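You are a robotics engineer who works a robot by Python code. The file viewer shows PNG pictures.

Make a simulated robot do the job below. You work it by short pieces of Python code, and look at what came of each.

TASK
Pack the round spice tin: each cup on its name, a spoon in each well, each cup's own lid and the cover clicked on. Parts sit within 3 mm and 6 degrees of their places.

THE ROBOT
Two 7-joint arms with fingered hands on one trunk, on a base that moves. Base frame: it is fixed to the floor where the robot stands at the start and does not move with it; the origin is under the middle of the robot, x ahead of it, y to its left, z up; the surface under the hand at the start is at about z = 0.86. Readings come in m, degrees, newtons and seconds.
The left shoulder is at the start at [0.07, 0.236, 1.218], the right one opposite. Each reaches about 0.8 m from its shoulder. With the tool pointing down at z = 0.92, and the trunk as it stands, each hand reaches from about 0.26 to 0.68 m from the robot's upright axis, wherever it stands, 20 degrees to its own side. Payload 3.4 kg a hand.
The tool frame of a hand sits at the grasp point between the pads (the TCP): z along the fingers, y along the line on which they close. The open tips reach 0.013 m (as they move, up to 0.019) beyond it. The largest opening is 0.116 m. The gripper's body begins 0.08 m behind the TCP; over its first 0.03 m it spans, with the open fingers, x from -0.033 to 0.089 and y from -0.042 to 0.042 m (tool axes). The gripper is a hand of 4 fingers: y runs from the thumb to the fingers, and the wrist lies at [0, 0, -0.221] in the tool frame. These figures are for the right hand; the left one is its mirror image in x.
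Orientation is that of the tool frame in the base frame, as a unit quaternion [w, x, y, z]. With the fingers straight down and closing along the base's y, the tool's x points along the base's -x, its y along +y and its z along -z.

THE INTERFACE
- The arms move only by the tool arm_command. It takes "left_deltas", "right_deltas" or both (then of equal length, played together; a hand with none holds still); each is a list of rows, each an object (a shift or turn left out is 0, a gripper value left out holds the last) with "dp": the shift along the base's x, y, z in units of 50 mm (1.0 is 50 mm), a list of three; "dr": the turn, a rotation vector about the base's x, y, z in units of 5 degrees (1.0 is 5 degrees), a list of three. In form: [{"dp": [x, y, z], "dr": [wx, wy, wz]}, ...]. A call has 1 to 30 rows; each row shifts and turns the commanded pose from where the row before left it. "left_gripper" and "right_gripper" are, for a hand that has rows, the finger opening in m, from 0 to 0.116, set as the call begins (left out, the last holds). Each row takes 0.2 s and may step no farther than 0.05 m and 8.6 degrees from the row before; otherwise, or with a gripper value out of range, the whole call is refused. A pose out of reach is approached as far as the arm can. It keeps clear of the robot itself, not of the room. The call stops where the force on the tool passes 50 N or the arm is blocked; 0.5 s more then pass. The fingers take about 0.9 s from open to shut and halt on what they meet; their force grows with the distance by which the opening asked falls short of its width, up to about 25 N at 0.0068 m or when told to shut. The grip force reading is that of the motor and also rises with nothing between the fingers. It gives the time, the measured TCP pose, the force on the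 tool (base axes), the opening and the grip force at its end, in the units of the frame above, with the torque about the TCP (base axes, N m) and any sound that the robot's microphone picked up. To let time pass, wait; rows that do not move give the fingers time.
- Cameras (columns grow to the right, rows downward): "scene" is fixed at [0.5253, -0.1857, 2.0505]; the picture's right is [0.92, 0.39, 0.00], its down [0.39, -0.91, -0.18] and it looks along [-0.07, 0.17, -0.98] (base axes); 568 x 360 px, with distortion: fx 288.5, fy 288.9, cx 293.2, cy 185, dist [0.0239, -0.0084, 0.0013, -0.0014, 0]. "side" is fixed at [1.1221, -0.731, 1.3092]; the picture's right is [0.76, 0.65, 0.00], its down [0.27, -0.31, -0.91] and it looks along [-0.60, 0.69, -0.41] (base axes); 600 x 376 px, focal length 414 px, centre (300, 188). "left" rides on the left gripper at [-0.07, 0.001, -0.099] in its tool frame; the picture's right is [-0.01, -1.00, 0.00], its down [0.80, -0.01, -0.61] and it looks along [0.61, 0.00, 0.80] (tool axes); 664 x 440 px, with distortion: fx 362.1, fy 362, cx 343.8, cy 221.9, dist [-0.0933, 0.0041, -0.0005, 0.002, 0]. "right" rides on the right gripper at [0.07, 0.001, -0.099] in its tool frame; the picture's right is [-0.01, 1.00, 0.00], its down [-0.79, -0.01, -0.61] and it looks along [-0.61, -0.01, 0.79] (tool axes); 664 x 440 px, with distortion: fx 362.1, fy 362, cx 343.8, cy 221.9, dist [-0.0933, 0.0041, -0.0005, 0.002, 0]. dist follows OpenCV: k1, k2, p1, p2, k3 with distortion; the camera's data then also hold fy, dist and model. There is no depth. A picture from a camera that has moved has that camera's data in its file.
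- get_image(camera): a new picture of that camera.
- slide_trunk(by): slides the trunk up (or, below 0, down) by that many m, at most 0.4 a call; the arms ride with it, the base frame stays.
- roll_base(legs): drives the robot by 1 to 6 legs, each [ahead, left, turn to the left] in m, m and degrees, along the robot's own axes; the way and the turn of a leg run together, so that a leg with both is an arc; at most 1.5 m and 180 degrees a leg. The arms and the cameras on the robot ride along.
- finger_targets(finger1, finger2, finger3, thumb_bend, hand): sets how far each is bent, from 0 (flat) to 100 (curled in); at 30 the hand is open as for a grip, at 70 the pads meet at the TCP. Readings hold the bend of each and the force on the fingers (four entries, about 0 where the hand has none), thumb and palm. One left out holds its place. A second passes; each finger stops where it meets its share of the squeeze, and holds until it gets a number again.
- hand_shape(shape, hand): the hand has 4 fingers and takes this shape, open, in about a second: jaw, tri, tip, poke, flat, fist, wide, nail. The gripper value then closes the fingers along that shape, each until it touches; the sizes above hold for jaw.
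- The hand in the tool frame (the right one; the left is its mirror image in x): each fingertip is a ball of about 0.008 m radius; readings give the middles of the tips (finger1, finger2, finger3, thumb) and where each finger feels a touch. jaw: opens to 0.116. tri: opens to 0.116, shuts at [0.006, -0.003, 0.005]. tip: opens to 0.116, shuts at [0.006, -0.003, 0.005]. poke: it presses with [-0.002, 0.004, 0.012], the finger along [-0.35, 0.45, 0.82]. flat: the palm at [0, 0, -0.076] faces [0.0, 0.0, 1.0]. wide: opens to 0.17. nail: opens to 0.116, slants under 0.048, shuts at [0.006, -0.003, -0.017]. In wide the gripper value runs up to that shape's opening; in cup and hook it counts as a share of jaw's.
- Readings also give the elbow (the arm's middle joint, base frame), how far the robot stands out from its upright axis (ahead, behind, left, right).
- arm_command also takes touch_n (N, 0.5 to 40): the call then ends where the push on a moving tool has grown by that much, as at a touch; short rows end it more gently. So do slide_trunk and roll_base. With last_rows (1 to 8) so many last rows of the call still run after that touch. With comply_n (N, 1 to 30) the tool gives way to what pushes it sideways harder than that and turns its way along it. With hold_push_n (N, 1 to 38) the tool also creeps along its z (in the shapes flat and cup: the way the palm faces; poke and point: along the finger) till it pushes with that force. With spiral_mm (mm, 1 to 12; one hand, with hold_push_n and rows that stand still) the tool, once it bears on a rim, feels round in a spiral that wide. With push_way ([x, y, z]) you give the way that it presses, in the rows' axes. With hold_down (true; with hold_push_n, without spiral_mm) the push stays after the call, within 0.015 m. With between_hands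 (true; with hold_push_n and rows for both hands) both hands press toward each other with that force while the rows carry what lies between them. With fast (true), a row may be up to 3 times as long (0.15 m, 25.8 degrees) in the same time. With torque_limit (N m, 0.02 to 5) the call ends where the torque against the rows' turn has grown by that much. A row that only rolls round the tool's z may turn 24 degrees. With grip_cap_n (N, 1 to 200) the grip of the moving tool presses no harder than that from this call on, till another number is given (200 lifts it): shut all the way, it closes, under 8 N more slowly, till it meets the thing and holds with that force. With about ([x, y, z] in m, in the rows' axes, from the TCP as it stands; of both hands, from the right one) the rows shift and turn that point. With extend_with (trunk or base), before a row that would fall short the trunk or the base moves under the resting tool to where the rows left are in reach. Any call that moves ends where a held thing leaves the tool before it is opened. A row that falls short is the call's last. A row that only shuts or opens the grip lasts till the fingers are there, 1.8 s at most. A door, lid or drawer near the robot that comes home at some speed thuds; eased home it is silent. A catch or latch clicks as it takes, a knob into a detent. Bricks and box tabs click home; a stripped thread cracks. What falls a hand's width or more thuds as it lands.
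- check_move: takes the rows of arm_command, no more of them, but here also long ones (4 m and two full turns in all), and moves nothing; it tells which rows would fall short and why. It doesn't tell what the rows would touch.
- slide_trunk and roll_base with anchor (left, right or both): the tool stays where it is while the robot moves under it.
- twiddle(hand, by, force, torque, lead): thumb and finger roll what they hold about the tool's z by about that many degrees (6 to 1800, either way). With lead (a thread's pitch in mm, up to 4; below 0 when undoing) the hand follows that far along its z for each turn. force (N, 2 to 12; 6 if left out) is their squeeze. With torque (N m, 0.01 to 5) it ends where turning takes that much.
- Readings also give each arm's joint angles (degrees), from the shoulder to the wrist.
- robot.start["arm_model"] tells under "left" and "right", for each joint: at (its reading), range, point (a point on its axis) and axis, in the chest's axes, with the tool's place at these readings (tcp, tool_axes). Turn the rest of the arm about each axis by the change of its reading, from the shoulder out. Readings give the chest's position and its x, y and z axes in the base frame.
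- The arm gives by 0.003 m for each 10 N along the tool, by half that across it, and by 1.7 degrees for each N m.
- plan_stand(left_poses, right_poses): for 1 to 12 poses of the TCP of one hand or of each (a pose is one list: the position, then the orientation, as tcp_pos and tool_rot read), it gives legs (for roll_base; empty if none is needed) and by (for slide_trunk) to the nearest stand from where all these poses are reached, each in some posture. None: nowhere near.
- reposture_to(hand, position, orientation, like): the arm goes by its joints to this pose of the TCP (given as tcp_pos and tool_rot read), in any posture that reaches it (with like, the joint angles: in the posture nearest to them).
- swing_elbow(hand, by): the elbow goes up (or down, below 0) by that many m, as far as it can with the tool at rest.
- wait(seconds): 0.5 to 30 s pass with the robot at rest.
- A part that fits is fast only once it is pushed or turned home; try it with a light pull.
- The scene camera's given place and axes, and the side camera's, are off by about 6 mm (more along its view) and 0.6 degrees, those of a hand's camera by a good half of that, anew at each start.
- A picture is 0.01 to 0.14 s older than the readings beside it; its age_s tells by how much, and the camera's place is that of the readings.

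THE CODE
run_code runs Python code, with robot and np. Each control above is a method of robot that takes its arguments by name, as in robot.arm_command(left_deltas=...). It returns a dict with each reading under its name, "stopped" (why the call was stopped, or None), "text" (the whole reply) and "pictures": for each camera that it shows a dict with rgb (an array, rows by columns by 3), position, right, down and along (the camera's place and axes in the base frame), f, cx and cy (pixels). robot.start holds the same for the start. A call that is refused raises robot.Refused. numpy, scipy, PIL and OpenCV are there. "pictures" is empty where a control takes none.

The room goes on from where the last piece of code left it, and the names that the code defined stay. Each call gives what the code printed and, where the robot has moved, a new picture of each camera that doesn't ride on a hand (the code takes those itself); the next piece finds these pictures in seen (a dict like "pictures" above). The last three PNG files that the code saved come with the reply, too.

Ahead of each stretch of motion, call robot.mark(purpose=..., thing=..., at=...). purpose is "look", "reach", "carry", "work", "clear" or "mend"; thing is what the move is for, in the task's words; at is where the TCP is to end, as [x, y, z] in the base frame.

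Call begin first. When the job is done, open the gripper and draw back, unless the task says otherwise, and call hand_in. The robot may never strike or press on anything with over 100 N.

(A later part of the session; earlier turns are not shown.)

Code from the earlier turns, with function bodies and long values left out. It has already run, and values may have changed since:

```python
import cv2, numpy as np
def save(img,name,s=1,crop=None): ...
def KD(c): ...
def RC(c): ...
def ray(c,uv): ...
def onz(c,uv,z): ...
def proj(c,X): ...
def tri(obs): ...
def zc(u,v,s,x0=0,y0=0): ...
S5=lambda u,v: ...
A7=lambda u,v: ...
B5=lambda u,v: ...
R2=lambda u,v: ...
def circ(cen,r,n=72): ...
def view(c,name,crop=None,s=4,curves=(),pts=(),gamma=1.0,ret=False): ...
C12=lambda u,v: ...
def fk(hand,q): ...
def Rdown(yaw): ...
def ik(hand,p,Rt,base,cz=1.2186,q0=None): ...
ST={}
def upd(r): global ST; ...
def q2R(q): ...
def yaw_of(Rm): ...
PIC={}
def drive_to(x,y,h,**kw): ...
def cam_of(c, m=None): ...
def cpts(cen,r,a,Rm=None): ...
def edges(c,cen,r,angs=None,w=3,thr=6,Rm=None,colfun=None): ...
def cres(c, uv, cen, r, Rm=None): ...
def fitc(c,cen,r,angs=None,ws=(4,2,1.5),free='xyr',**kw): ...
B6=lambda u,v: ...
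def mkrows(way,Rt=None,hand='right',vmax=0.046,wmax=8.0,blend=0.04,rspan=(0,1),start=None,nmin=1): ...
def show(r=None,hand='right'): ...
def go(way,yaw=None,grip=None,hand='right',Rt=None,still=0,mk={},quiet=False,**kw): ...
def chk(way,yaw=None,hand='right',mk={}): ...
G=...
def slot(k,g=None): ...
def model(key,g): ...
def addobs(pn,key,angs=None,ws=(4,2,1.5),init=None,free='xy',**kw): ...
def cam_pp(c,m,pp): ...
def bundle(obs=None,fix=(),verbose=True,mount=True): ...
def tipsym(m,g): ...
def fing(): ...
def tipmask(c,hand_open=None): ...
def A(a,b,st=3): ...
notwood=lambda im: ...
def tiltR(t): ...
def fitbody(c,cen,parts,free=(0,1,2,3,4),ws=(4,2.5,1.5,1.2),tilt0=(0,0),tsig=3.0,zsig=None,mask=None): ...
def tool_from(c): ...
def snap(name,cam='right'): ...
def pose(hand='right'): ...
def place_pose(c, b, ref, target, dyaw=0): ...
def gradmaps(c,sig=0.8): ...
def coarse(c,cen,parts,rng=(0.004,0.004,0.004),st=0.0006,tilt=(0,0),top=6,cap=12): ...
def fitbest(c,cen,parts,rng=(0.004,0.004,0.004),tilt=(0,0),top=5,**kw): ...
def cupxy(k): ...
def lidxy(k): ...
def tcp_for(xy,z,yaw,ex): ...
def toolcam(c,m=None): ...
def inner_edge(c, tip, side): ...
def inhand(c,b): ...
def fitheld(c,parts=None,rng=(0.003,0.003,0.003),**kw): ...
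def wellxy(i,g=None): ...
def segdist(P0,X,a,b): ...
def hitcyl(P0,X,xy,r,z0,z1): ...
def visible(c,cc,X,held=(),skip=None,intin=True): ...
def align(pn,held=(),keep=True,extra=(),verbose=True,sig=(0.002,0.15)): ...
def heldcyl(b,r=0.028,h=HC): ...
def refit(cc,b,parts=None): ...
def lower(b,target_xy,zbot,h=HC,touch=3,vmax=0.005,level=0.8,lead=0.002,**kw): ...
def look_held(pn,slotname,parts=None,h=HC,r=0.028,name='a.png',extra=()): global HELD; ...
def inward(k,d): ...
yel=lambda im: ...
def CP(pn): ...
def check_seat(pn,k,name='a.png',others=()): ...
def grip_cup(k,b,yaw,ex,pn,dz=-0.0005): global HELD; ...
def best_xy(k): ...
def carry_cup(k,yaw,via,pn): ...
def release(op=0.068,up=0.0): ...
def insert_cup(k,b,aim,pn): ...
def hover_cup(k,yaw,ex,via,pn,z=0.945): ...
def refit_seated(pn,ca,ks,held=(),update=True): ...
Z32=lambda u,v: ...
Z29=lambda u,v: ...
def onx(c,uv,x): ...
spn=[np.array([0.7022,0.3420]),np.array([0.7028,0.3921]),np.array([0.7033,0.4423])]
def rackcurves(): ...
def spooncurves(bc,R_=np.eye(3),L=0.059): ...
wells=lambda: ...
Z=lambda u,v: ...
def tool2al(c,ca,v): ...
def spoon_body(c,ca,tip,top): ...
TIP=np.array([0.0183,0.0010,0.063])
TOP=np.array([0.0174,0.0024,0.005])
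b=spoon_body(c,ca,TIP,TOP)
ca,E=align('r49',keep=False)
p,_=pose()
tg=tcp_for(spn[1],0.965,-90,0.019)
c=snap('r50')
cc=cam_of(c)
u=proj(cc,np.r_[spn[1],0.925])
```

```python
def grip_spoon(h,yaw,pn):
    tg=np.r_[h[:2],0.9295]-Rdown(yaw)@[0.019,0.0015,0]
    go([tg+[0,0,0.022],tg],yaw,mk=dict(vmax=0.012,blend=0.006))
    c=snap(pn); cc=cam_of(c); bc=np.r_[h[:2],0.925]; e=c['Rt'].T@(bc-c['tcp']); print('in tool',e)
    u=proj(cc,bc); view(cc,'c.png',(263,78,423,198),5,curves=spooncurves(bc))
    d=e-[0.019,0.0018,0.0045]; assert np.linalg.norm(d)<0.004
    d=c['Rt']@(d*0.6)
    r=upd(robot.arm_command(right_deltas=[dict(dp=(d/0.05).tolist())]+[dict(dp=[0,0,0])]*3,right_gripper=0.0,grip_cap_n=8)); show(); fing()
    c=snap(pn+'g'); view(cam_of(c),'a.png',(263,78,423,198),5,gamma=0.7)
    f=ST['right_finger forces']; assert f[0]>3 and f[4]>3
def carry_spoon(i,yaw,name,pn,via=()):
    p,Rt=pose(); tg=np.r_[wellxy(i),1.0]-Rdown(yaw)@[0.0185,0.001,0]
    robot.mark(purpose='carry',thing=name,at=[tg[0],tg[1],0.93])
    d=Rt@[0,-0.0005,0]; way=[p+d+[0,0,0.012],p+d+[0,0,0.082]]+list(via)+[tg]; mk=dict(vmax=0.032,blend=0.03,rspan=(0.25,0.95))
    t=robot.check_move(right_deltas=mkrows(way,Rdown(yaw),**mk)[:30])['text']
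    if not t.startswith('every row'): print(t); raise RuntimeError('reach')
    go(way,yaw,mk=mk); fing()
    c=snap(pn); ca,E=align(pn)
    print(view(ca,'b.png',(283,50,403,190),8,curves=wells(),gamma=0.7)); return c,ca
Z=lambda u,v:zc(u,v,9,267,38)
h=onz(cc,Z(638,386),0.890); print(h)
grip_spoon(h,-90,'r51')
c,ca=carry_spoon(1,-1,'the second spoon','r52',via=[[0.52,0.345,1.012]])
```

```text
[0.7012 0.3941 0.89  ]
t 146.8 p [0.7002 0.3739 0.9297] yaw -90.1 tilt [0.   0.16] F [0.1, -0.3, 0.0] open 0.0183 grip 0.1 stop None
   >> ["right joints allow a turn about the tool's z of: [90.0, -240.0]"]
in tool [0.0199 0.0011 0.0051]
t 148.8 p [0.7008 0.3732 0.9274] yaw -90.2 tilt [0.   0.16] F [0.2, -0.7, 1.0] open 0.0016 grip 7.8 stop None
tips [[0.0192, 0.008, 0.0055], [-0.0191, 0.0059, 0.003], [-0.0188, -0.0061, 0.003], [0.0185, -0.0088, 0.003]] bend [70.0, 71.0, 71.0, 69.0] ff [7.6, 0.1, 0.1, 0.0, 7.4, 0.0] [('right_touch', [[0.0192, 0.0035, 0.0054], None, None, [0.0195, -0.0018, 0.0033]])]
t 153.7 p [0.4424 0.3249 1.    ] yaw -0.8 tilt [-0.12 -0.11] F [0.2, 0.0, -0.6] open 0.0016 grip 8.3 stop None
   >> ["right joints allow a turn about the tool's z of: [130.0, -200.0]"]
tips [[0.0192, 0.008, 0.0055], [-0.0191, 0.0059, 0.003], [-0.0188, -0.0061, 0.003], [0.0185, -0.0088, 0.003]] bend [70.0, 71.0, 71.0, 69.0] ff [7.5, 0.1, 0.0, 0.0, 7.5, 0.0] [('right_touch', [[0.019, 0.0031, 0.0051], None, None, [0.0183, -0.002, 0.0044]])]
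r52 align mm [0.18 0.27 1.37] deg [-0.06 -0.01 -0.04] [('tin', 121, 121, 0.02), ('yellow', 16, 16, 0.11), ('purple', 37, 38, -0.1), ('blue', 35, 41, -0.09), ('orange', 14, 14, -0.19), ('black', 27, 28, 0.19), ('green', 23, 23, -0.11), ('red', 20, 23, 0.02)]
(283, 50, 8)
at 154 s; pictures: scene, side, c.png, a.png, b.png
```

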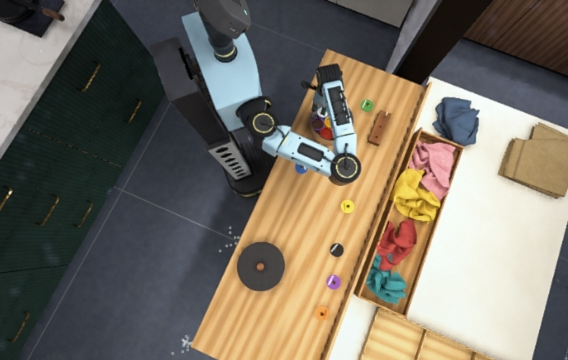

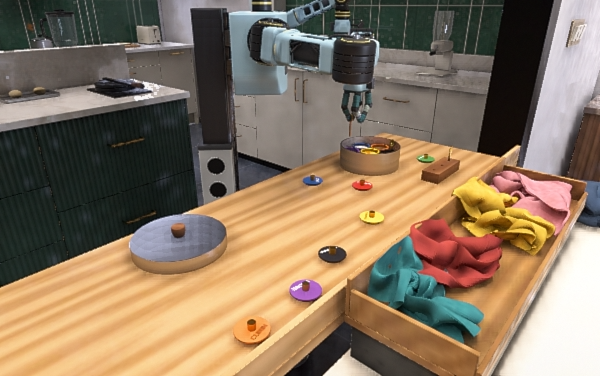

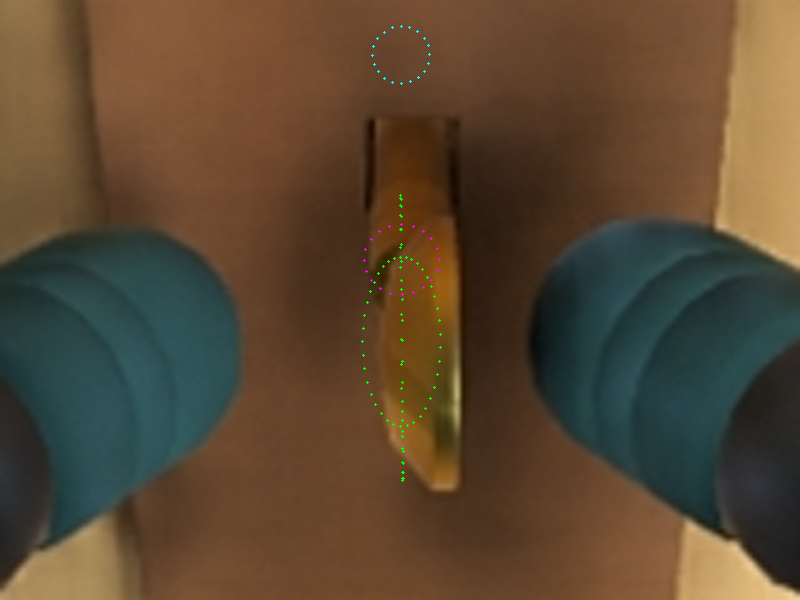

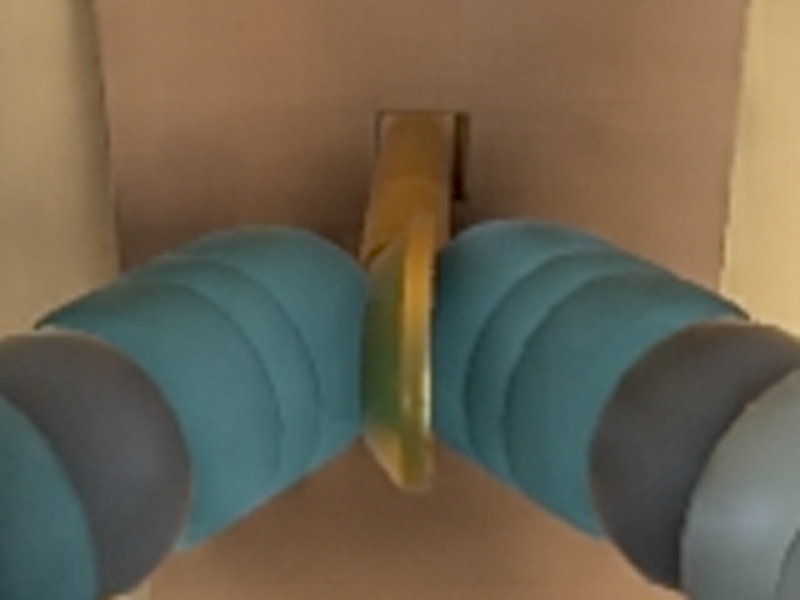

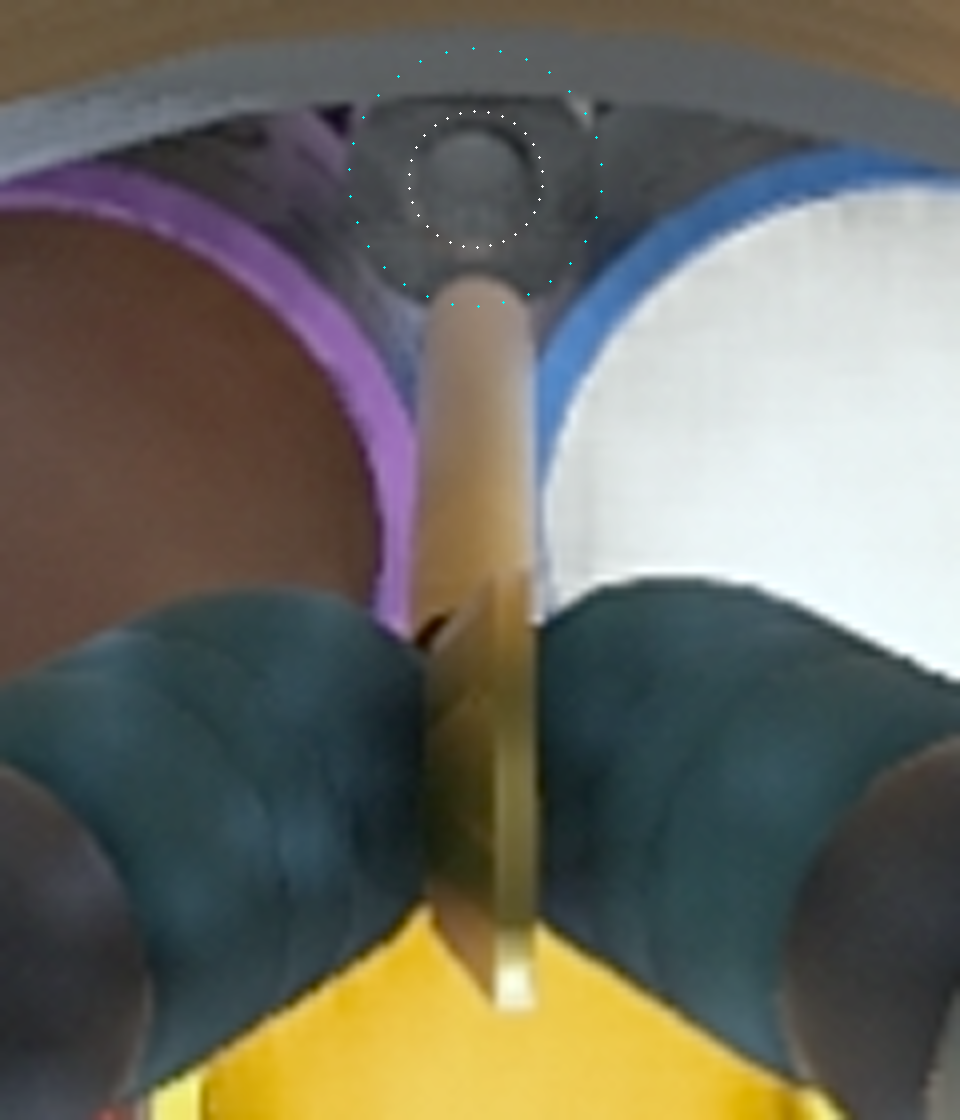

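```python
def spoon_meas(c,tip_uv,neck_uv,bowl_rows,L_):
    tc=toolcam(c); Z=lambda u,v:zc(u,v,8,283,50)
    t=onz(tc,Z(*tip_uv),L_); n=onz(tc,Z(*neck_uv),L_-0.041); bw=onz(tc,[Z(neck_uv[0],v) for v in bowl_rows],L_-0.058).mean(0)
    top=np.array([bw[0]+0.0003,t[1]+(n[1]-t[1])*0.058/0.041,L_-0.058]); print('tip',t,'top',top); return t,top
TIP,TOP=spoon_meas(c,(478,325),(475,600),(570,1010),0.0625)
b=spoon_body(c,ca,TIP,TOP); print(b['top'],np.degrees(b['tilt']),wellxy(1))
def above_well(i,b,pn):
    r=lower(b,wellxy(i),G['zwell']+0.003,h=0,touch=2,level=0.8,lead=0.006)
    c=snap(pn); ca,E=align(pn); b=spoon_body(c,ca,TIP,TOP); print(b['top'],np.degrees(b['tilt']),'err',(b['top'][:2]-wellxy(i))*1e3)
    view(ca,'b.png',(293,50,393,150),8,curves=wells()+[circ(b['top'],0.003,30)],gamma=0.6); return b
b=above_well(1,b,'r53')
```

```text
tip [0.0195 0.0011 0.0625] top [0.0187 0.0008 0.0045]
[0.4231 0.325  0.9388] [0.1615 0.9808] [0.4245 0.3248]
shift [  0.4  -0.1 -33.3] tilt 0.99
t 155.9 p [0.4453 0.326  0.9662] yaw -0.7 tilt [ 0.92 -0.23] F [1.0, 0.0, 0.0] open 0.0016 grip 8.0 stop None
   >> ["right joints allow a turn about the tool's z of: [130.0, -210.0]"]
r53 align mm [0.13 0.48 0.32] deg [-0.1  -0.06 -0.04] [('tin', 123, 123, 0.08), ('yellow', 22, 22, -0.05), ('purple', 30, 31, -0.18), ('blue', 28, 29, -0.07), ('orange', 22, 22, -0.17), ('black', 21, 24, -0.37), ('green', 40, 40, -0.01), ('red', 12, 13, -0.0)]
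[0.4266 0.3248 0.905 ] [-0.1662 -0.0651] err [ 2.0737 -0.0012]
at 156 s; pictures: scene, side, b.png
```

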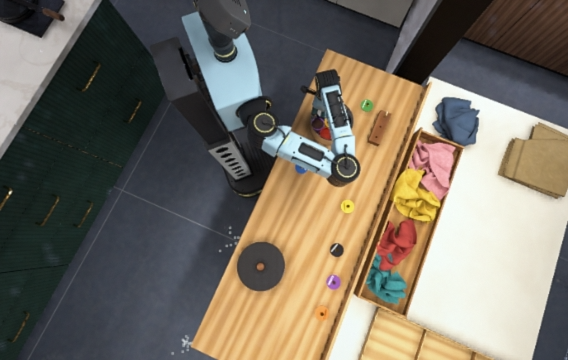

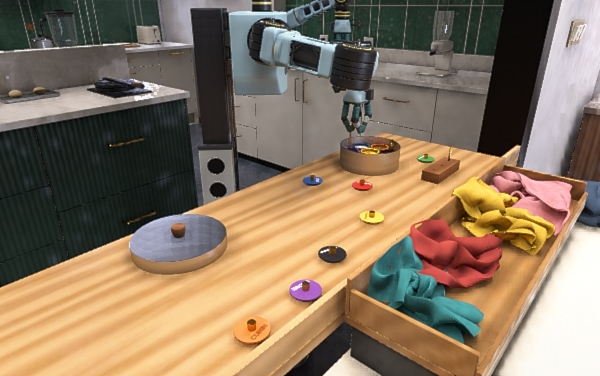

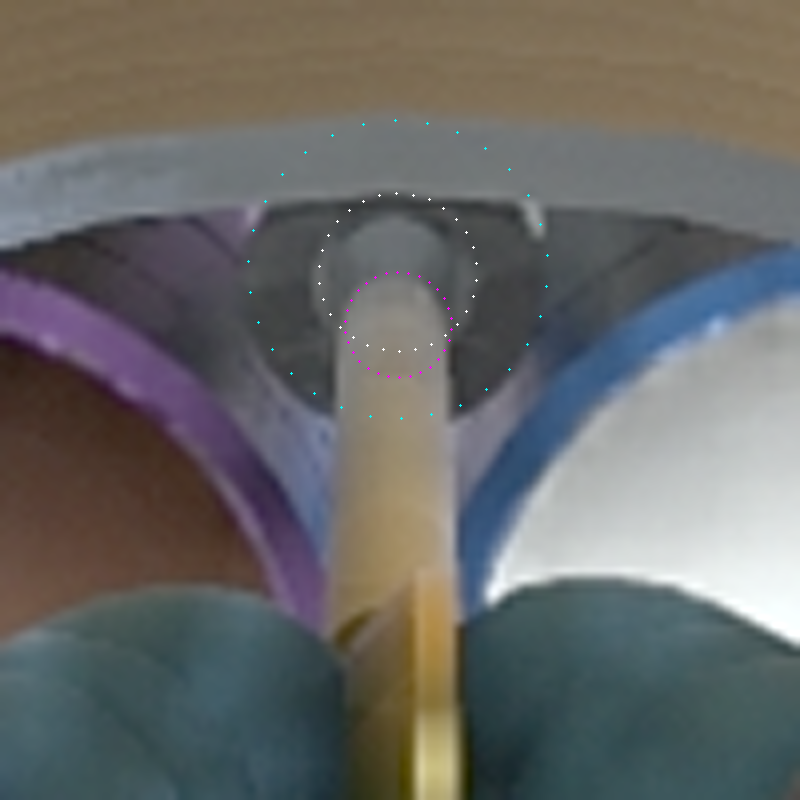

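```python
def into_well(i,b,pn):
    p,Rt=pose(); d=np.r_[wellxy(i)-b['top'][:2],0]; dz=b['top'][2]-(G['zfloor']-0.001); n=int(np.ceil((dz-0.004)/0.005))
    rows=[dict(dp=(d/0.05).tolist()),dict(dp=[0,0,-0.04]),dict(dp=[0,0,-0.04])]+[dict(dp=[0,0,-(dz-0.004)/n/0.05])]*n
    r=upd(robot.arm_command(right_deltas=rows,touch_n=2.5)); show()
    c=snap(pn); ca,E=align(pn); b=spoon_body(c,ca,TIP,TOP); print(b['top'],np.degrees(b['tilt']),'err',(b['top'][:2]-wellxy(i))*1e3); fing()
    view(ca,'a.png',(263,60,423,200),6,curves=wells(),gamma=0.6); return b
b=into_well(1,b,'r54')
```

```text
t 159.0 p [0.4426 0.3241 0.9282] yaw -0.8 tilt [ 0.8  -0.35] F [0.0, 0.3, 0.3] open 0.0016 grip 8.7 stop stopped in row 11 (right hand): the force on the tool changed by as much as was asked; the commanded pose now lies on the row's line, as far along as the tool got
r54 align mm [0.32 1.12 0.47] deg [-0.06 -0.03 -0.07] [('tin', 78, 80, 0.05), ('yellow', 27, 27, 0.01), ('purple', 16, 17, -0.01), ('blue', 17, 20, -0.21), ('black', 53, 56, -0.11), ('green', 74, 75, -0.0)]
[0.4241 0.3242 0.8674] [-0.1717 -0.0905] err [-0.3645 -0.6183]
tips [[0.0192, 0.008, 0.0055], [-0.0191, 0.0059, 0.003], [-0.0188, -0.0061, 0.003], [0.0185, -0.0088, 0.003]] bend [70.0, 71.0, 71.0, 69.0] ff [8.2, 0.0, 0.0, 0.0, 8.1, 0.0] [('right_touch', [[0.0189, 0.0032, 0.0046], None, None, [0.0195, -0.002, 0.0043]])]
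at 159 s; pictures: scene, side, a.png
```

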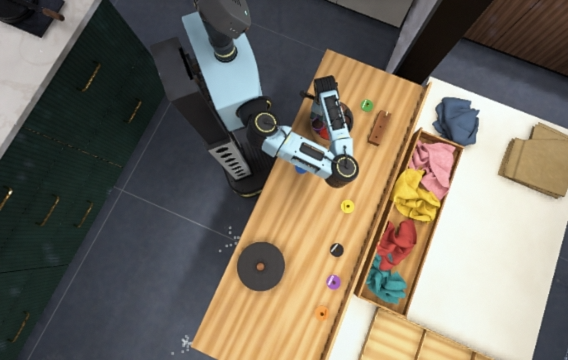

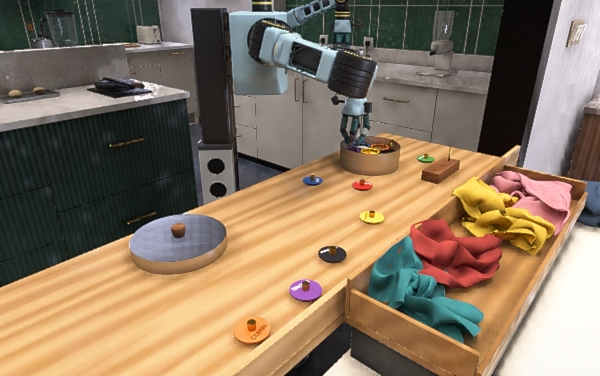

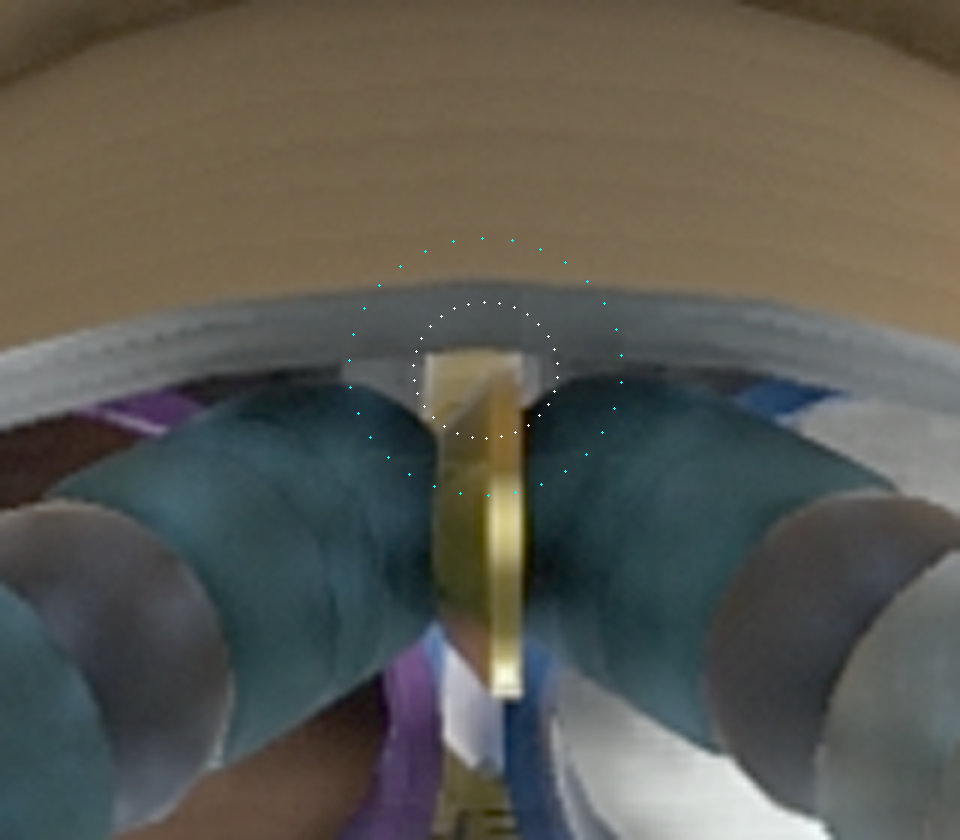

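```python
robot.mark(purpose='clear',thing='the second spoon',at=(pose()[0]+[0,0,0.04]).tolist())
release(0.018)
c=snap('r55'); ca,E=align('r55',keep=False); view(ca,'c.png',(283,70,403,190),6,curves=wells(),gamma=0.6)
spn[2]=np.array([0.7018,0.4440])
p,_=pose(); tg=tcp_for(spn[2],0.965,90,0.019)
robot.mark(purpose='reach',thing='the third spoon',at=[tg[0],tg[1],0.93])
way=[p+[0,0,0.048],[0.62,0.42,0.975],tg]; mk=dict(vmax=0.04,blend=0.02,rspan=(0.15,0.97)); chk(way,90,mk=mk)
go(way,90,mk=mk)
c=snap('r56'); cc=cam_of(c)
u=proj(cc,np.r_[spn[2],0.925]); print(view(cc,'b.png',(u[0]-70,u[1]-70,u[0]+70,u[1]+50),9,curves=rackcurves()+spooncurves(np.r_[spn[2],0.925])))
```

```text
t 160.3 p [0.4424 0.324  0.9284] yaw -0.8 tilt [ 0.8  -0.35] F [-0.3, 0.3, 0.4] open 0.0182 grip 0.0 stop None
r55 align mm [0.24 1.08 0.47] deg [-0.05 -0.03 -0.06] [('tin', 74, 77, 0.08), ('yellow', 51, 51, 0.0), ('purple', 29, 29, -0.02), ('blue', 21, 25, -0.1), ('black', 62, 67, -0.08), ('green', 91, 92, -0.0)]
16 every row is in reach
right fingertips at the last pose, as now bent (base frame): [[0.685, 0.447, 0.959], [0.686, 0.485, 0.959], [0.719, 0.485, 0.959], [0.719, 0.447, 0.96]]
t 164.1 p [0.7025 0.4637 0.9645] yaw 89.7 tilt [-0.24 -0.08] F [0.5, -0.3, 0.9] open 0.0187 grip 0.2 stop None
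   >> ["right joints allow a turn about the tool's z of: [280.0, -60.0]"]
(269, 35, 9)
at 164 s; pictures: scene, side, c.png, b.png
```

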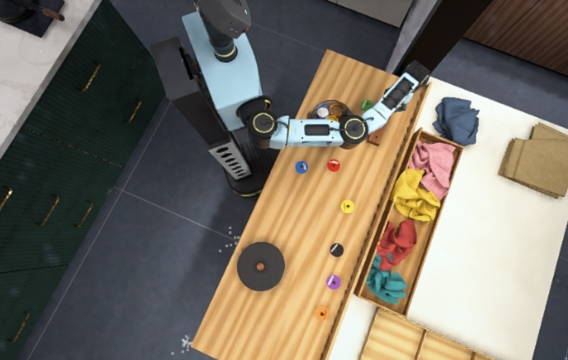

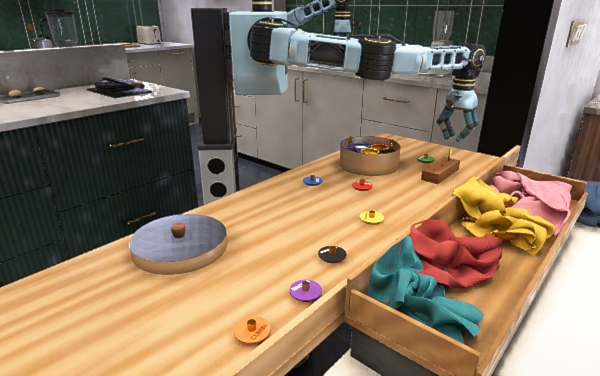

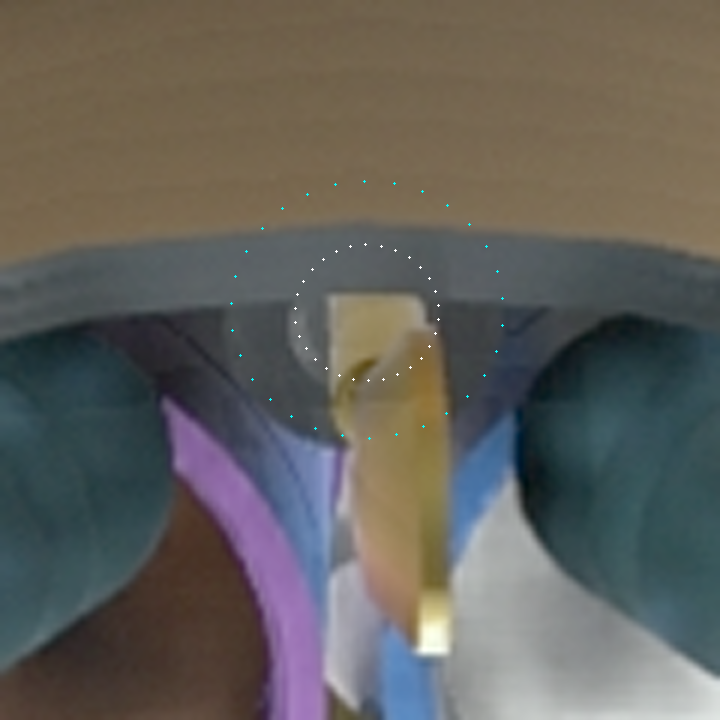

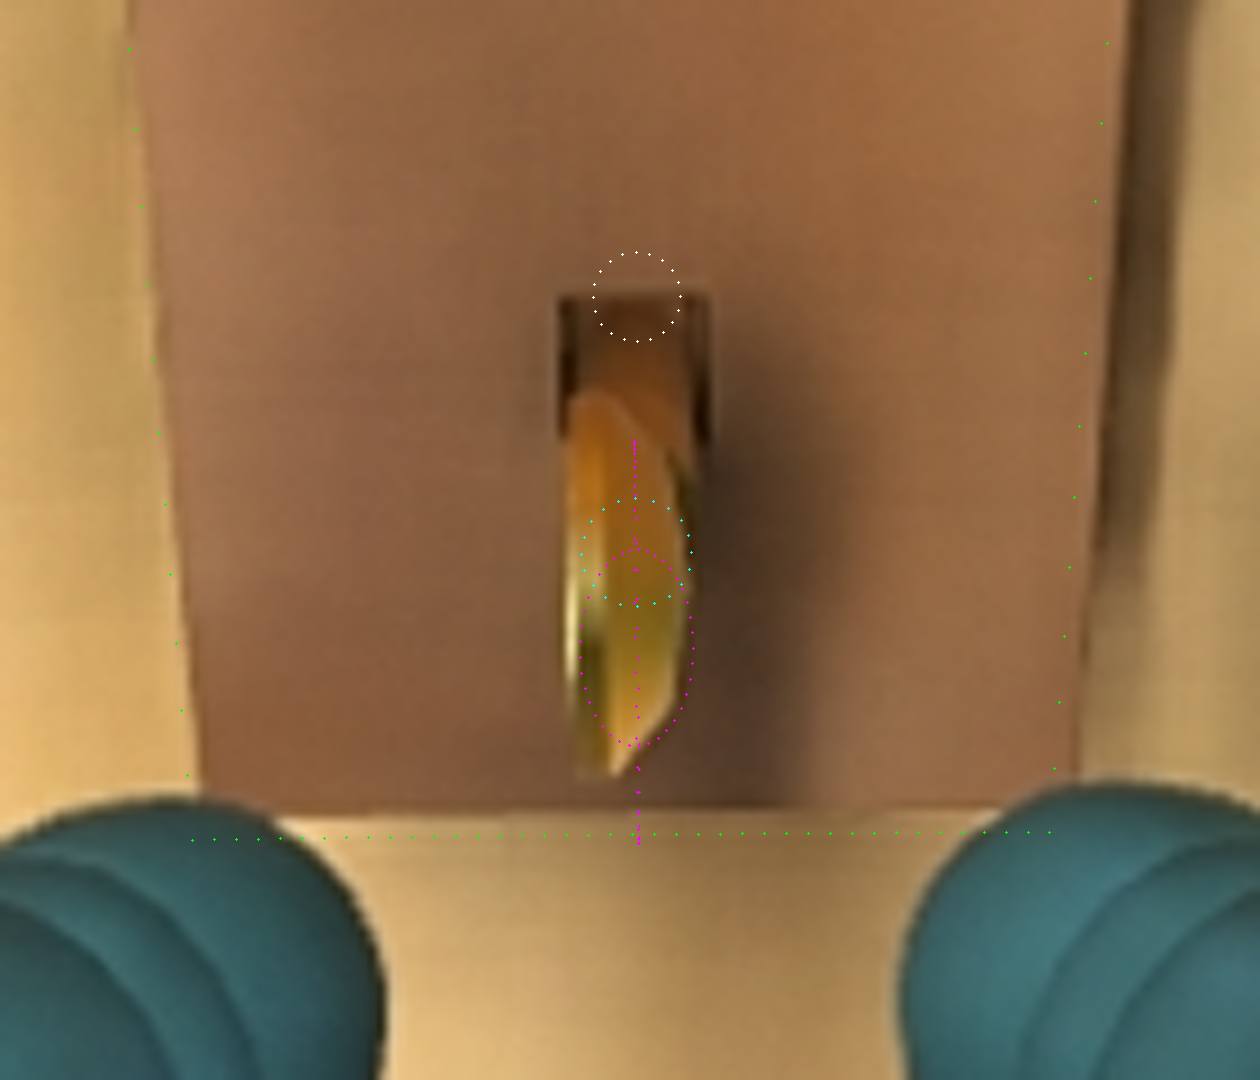

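```python
Z=lambda u,v:zc(u,v,9,269,35)
h=onz(cc,Z(635,367),0.890); print(h)
grip_spoon(h,90,'r57')
c,ca=carry_spoon(2,119,'the third spoon','r58',via=[[0.58,0.30,1.01]])
```

```text
[0.7018 0.4416 0.89  ]
t 165.3 p [0.7032 0.4626 0.9286] yaw 90.2 tilt [0.08 0.08] F [-0.1, -0.1, 0.1] open 0.0187 grip 0.1 stop None
   >> ["right joints allow a turn about the tool's z of: [280.0, -60.0]"]
in tool [0.0219 0.0015 0.0045]
t 166.6 p [0.7043 0.4619 0.928 ] yaw 90.2 tilt [0.08 0.24] F [-0.4, 0.2, -0.3] open 0.0028 grip 8.0 stop None
tips [[0.019, 0.0066, 0.0046], [-0.0183, 0.0057, 0.0041], [-0.0188, -0.0058, 0.0029], [0.0192, -0.0093, 0.0032]] bend [70.0, 71.0, 71.0, 68.0] ff [7.3, 0.0, 0.0, 0.1, 7.0, 0.0] [('right_touch', [[0.0192, 0.0021, 0.0045], None, None, [0.0186, -0.0027, 0.0045]])]
t 169.9 p [0.5287 0.2744 0.9987] yaw 118.6 tilt [-0.22 -0.14] F [0.7, -0.5, 0.7] open 0.0025 grip 8.0 stop None
   >> ["right joints allow a turn about the tool's z of: [270.0, -60.0]"]
tips [[0.019, 0.0066, 0.0046], [-0.0183, 0.0057, 0.0041], [-0.0189, -0.0064, 0.0043], [0.0192, -0.0093, 0.0032]] bend [70.0, 71.0, 71.0, 68.0] ff [7.1, 0.0, 0.1, 0.0, 7.1, 0.0] [('right_touch', [[0.0188, 0.002, 0.0044], None, None, [0.0188, -0.003, 0.0035]])]
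r58 align mm [-2.42  0.72  0.58] deg [-0.04  0.07 -0.06] [('tin', 106, 121, 0.07), ('yellow', 15, 15, 0.17), ('blue', 25, 27, -0.26), ('orange', 18, 18, 0.08), ('black', 21, 28, 0.29), ('green', 27, 33, -0.51), ('red', 35, 37, -0.24)]
(283, 50, 8)
at 170 s; pictures: scene, side, c.png, a.png, b.png
```

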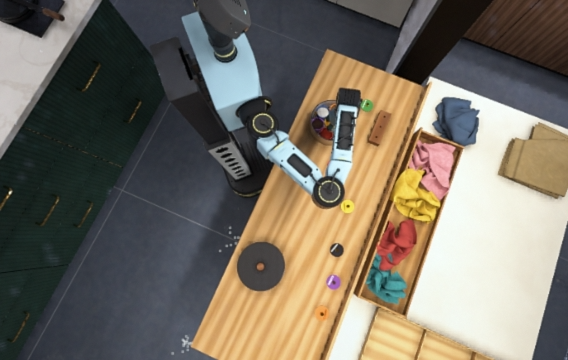

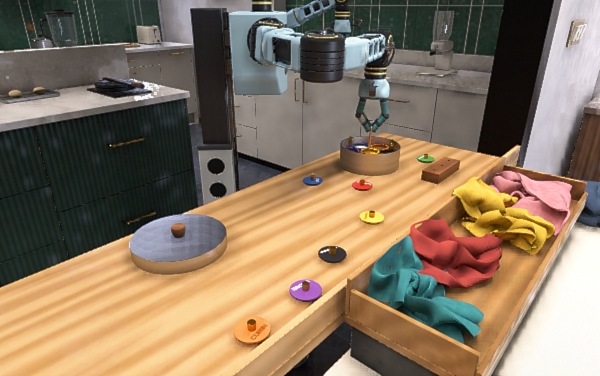

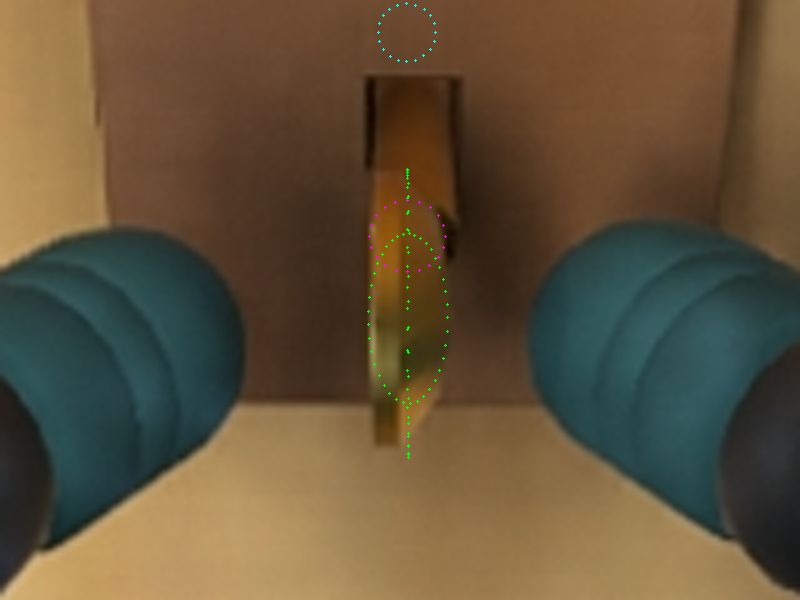

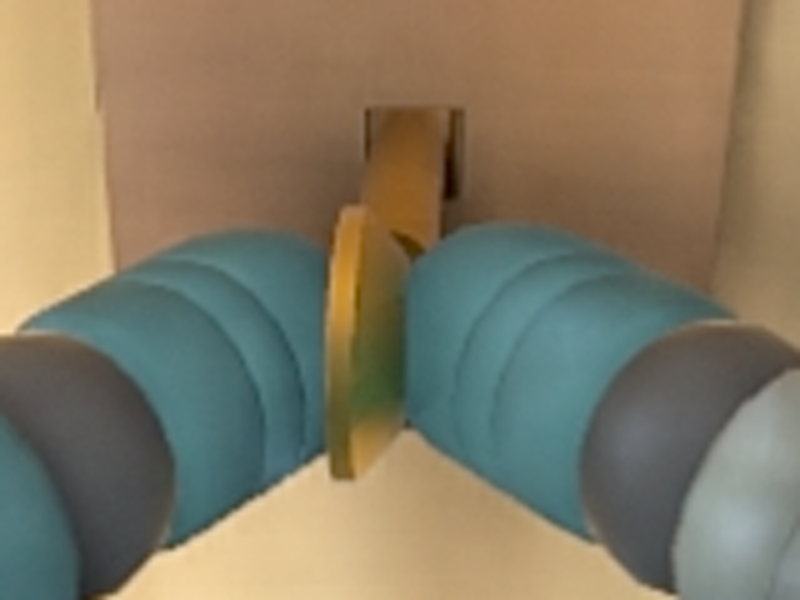

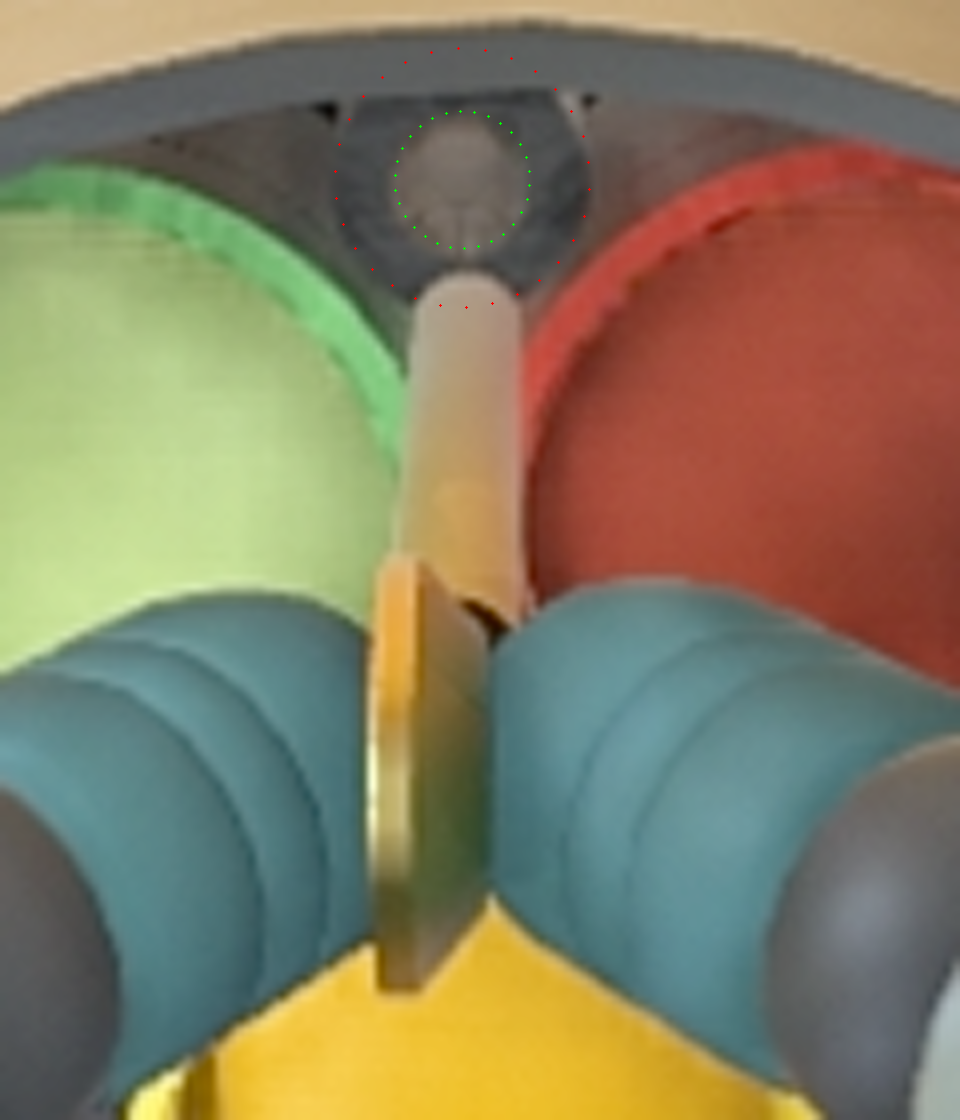

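```python
TIP,TOP=spoon_meas(c,(467,321),(461,560),(553,993),0.0622)
b=spoon_body(c,ca,TIP,TOP); print(b['top'],np.degrees(b['tilt']),wellxy(2))
b=above_well(2,b,'r59')
assert ST['stopped'] is None and np.linalg.norm(b['top'][:2]-wellxy(2))<0.0028
b=into_well(2,b,'r60')
```

```text
tip [0.0198 0.0004 0.0622] top [0.0196 0.0002 0.0042]
[0.5368 0.2573 0.938 ] [-0.6413  0.2483] [0.5363 0.2587]
shift [ -0.5   1.4 -32.8] tilt 0.69
t 172.1 p [0.5265 0.2751 0.9658] yaw 118.6 tilt [-0.27 -0.24] F [-1.2, -0.5, -0.3] open 0.0025 grip 7.8 stop None
   >> ["right joints allow a turn about the tool's z of: [270.0, -60.0]"]
r59 align mm [-0.76  0.6   0.93] deg [-0.    0.02  0.02] [('tin', 120, 122, 0.0), ('yellow', 37, 37, -0.39), ('purple', 7, 9, 0.17), ('blue', 40, 40, 0.08), ('orange', 50, 51, 0.01), ('black', 9, 9, -0.19), ('green', 15, 24, -0.65), ('red', 26, 26, -0.37)]
[0.5364 0.258  0.9053] [-0.6842  0.402 ] err [ 0.1444 -0.6037]
t 175.0 p [0.5276 0.2761 0.9288] yaw 118.6 tilt [-0.33 -0.34] F [-1.1, -0.5, -0.7] open 0.0027 grip 8.2 stop stopped in row 11 (right hand): the force on the tool changed by as much as was asked; the commanded pose now lies on the row's line, as far along as the tool got
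r60 align mm [ 0.93  1.83 -0.  ] deg [ 0.06  0.04 -0.  ] [('tin', 57, 65, -0.0), ('yellow', 30, 30, 0.14), ('blue', 65, 65, -0.02), ('orange', 62, 63, -0.14), ('green', 15, 15, 0.25), ('red', 15, 19, -0.06)]
[0.5352 0.2589 0.8673] [-0.6962  0.3784] err [-1.1054  0.2909]
tips [[0.019, 0.0066, 0.0046], [-0.0183, 0.0057, 0.0041], [-0.0189, -0.0064, 0.0043], [0.0192, -0.0093, 0.0032]] bend [70.0, 71.0, 71.0, 68.0] ff [7.5, 0.0, 0.0, 0.0, 7.5, 0.0] [('right_touch', [[0.02, 0.0016, 0.004], None, None, [0.0192, -0.0032, 0.0039]])]
at 175 s; pictures: scene, side, b.png, a.png
```

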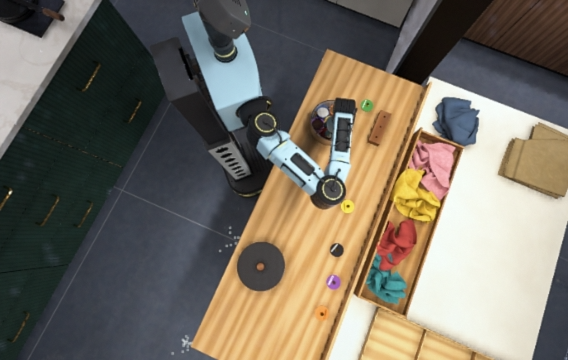

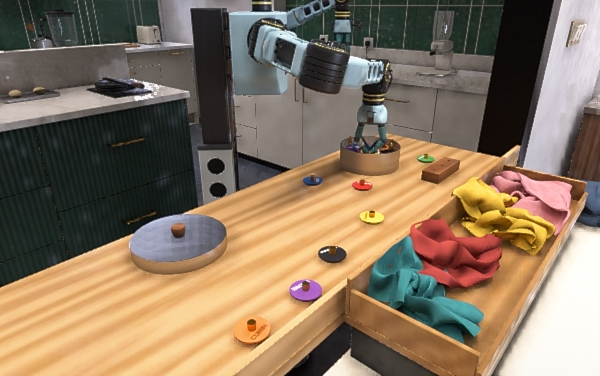

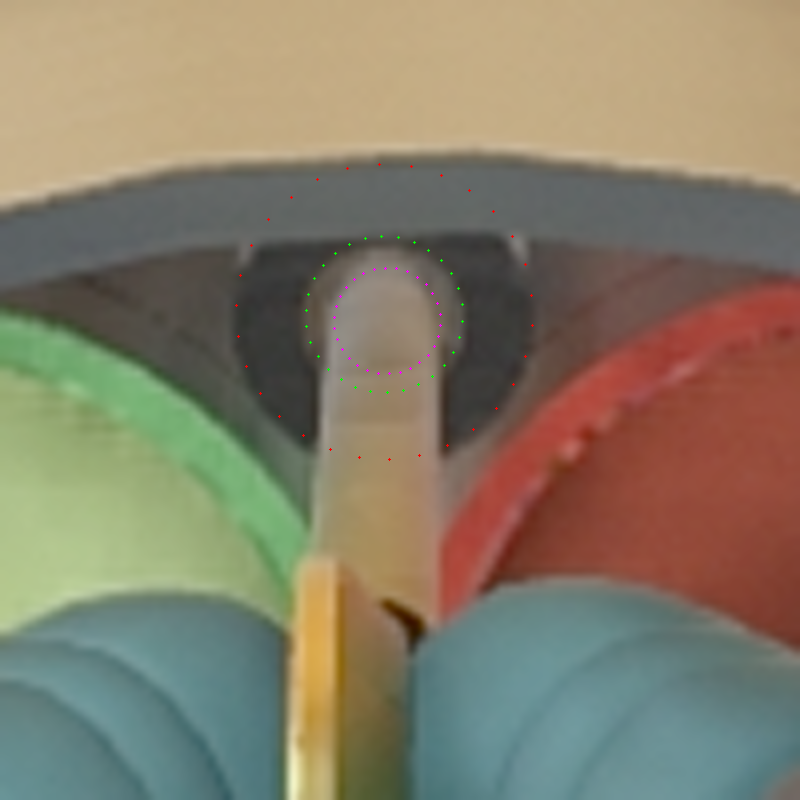

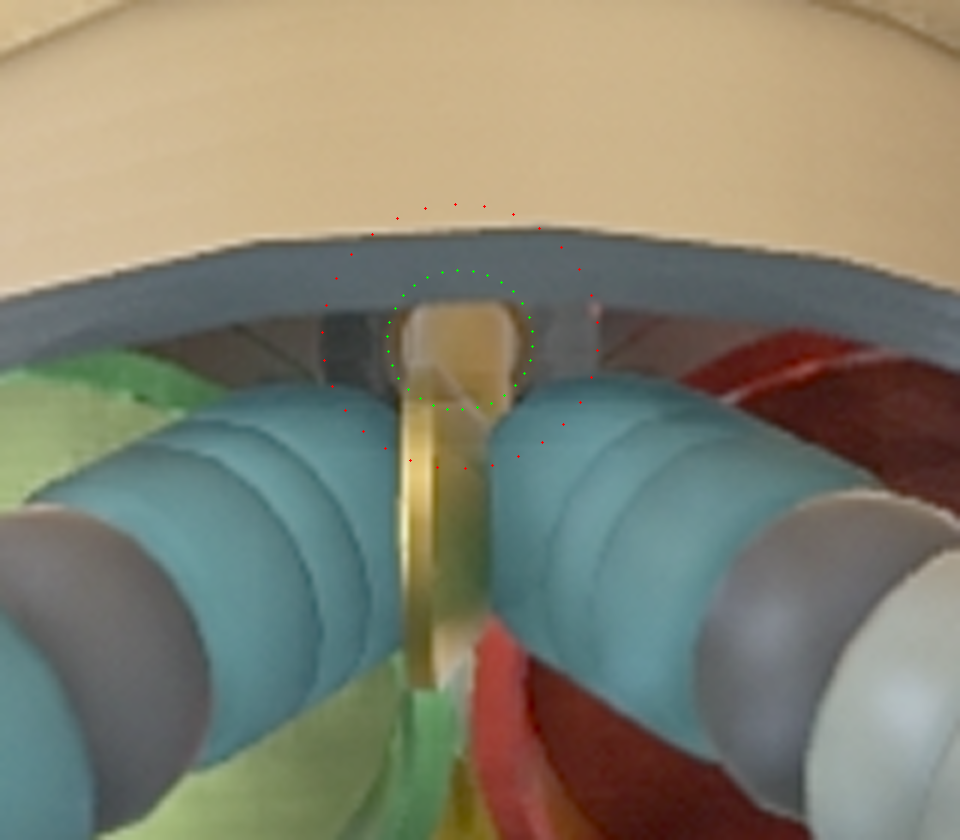

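```python
robot.mark(purpose='clear',thing='the third spoon',at=(pose()[0]+[0,0,0.04]).tolist())
release(0.018)
c=snap('r61')
ims=[]
for pn,k,xy in (('r18','yellow',lidxy('yellow')),('r34','purple',[0.754,-0.281]),('r28','blue',lidxy('blue'))):
    cc=cam_of(PIC[pn]); b=fitbest(cc,np.r_[xy,0.8685],[(0.028,0,A(60,300,4))],rng=(0.008,0.008,0),free=(0,1)); t=b['top']; print(k,t,b['q'])
    u=proj(cc,t); print(view(cc,'abc'[len(ims)]+'.png',(u[0]-65,u[1]-55,u[0]+65,u[1]+50),8,curves=[circ(t,0.028),circ(t+[0,0,0.014],0.007,30),circ(t,0.007,30),circ(t-[0,0,0.003],0.028)])); ims.append(t)
    G['lx_'+k],G['ly_'+k]=t[:2]
```

```text
t 176.3 p [0.5274 0.2761 0.929 ] yaw 118.6 tilt [-0.18 -0.3 ] F [1.0, 0.2, -0.4] open 0.0173 grip 0.0 stop None
yellow [0.6998 0.0211 0.8685] [(59, 60, 0.1)]
(329, 251, 8)
purple [ 0.7525 -0.2823  0.8685] [(57, 60, 0.0)]
(337, 264, 8)
blue [0.4567 0.1019 0.8685] [(49, 60, 0.01)]
(284, 314, 8)
at 176 s; pictures: scene, side, a.png, b.png, c.png
```

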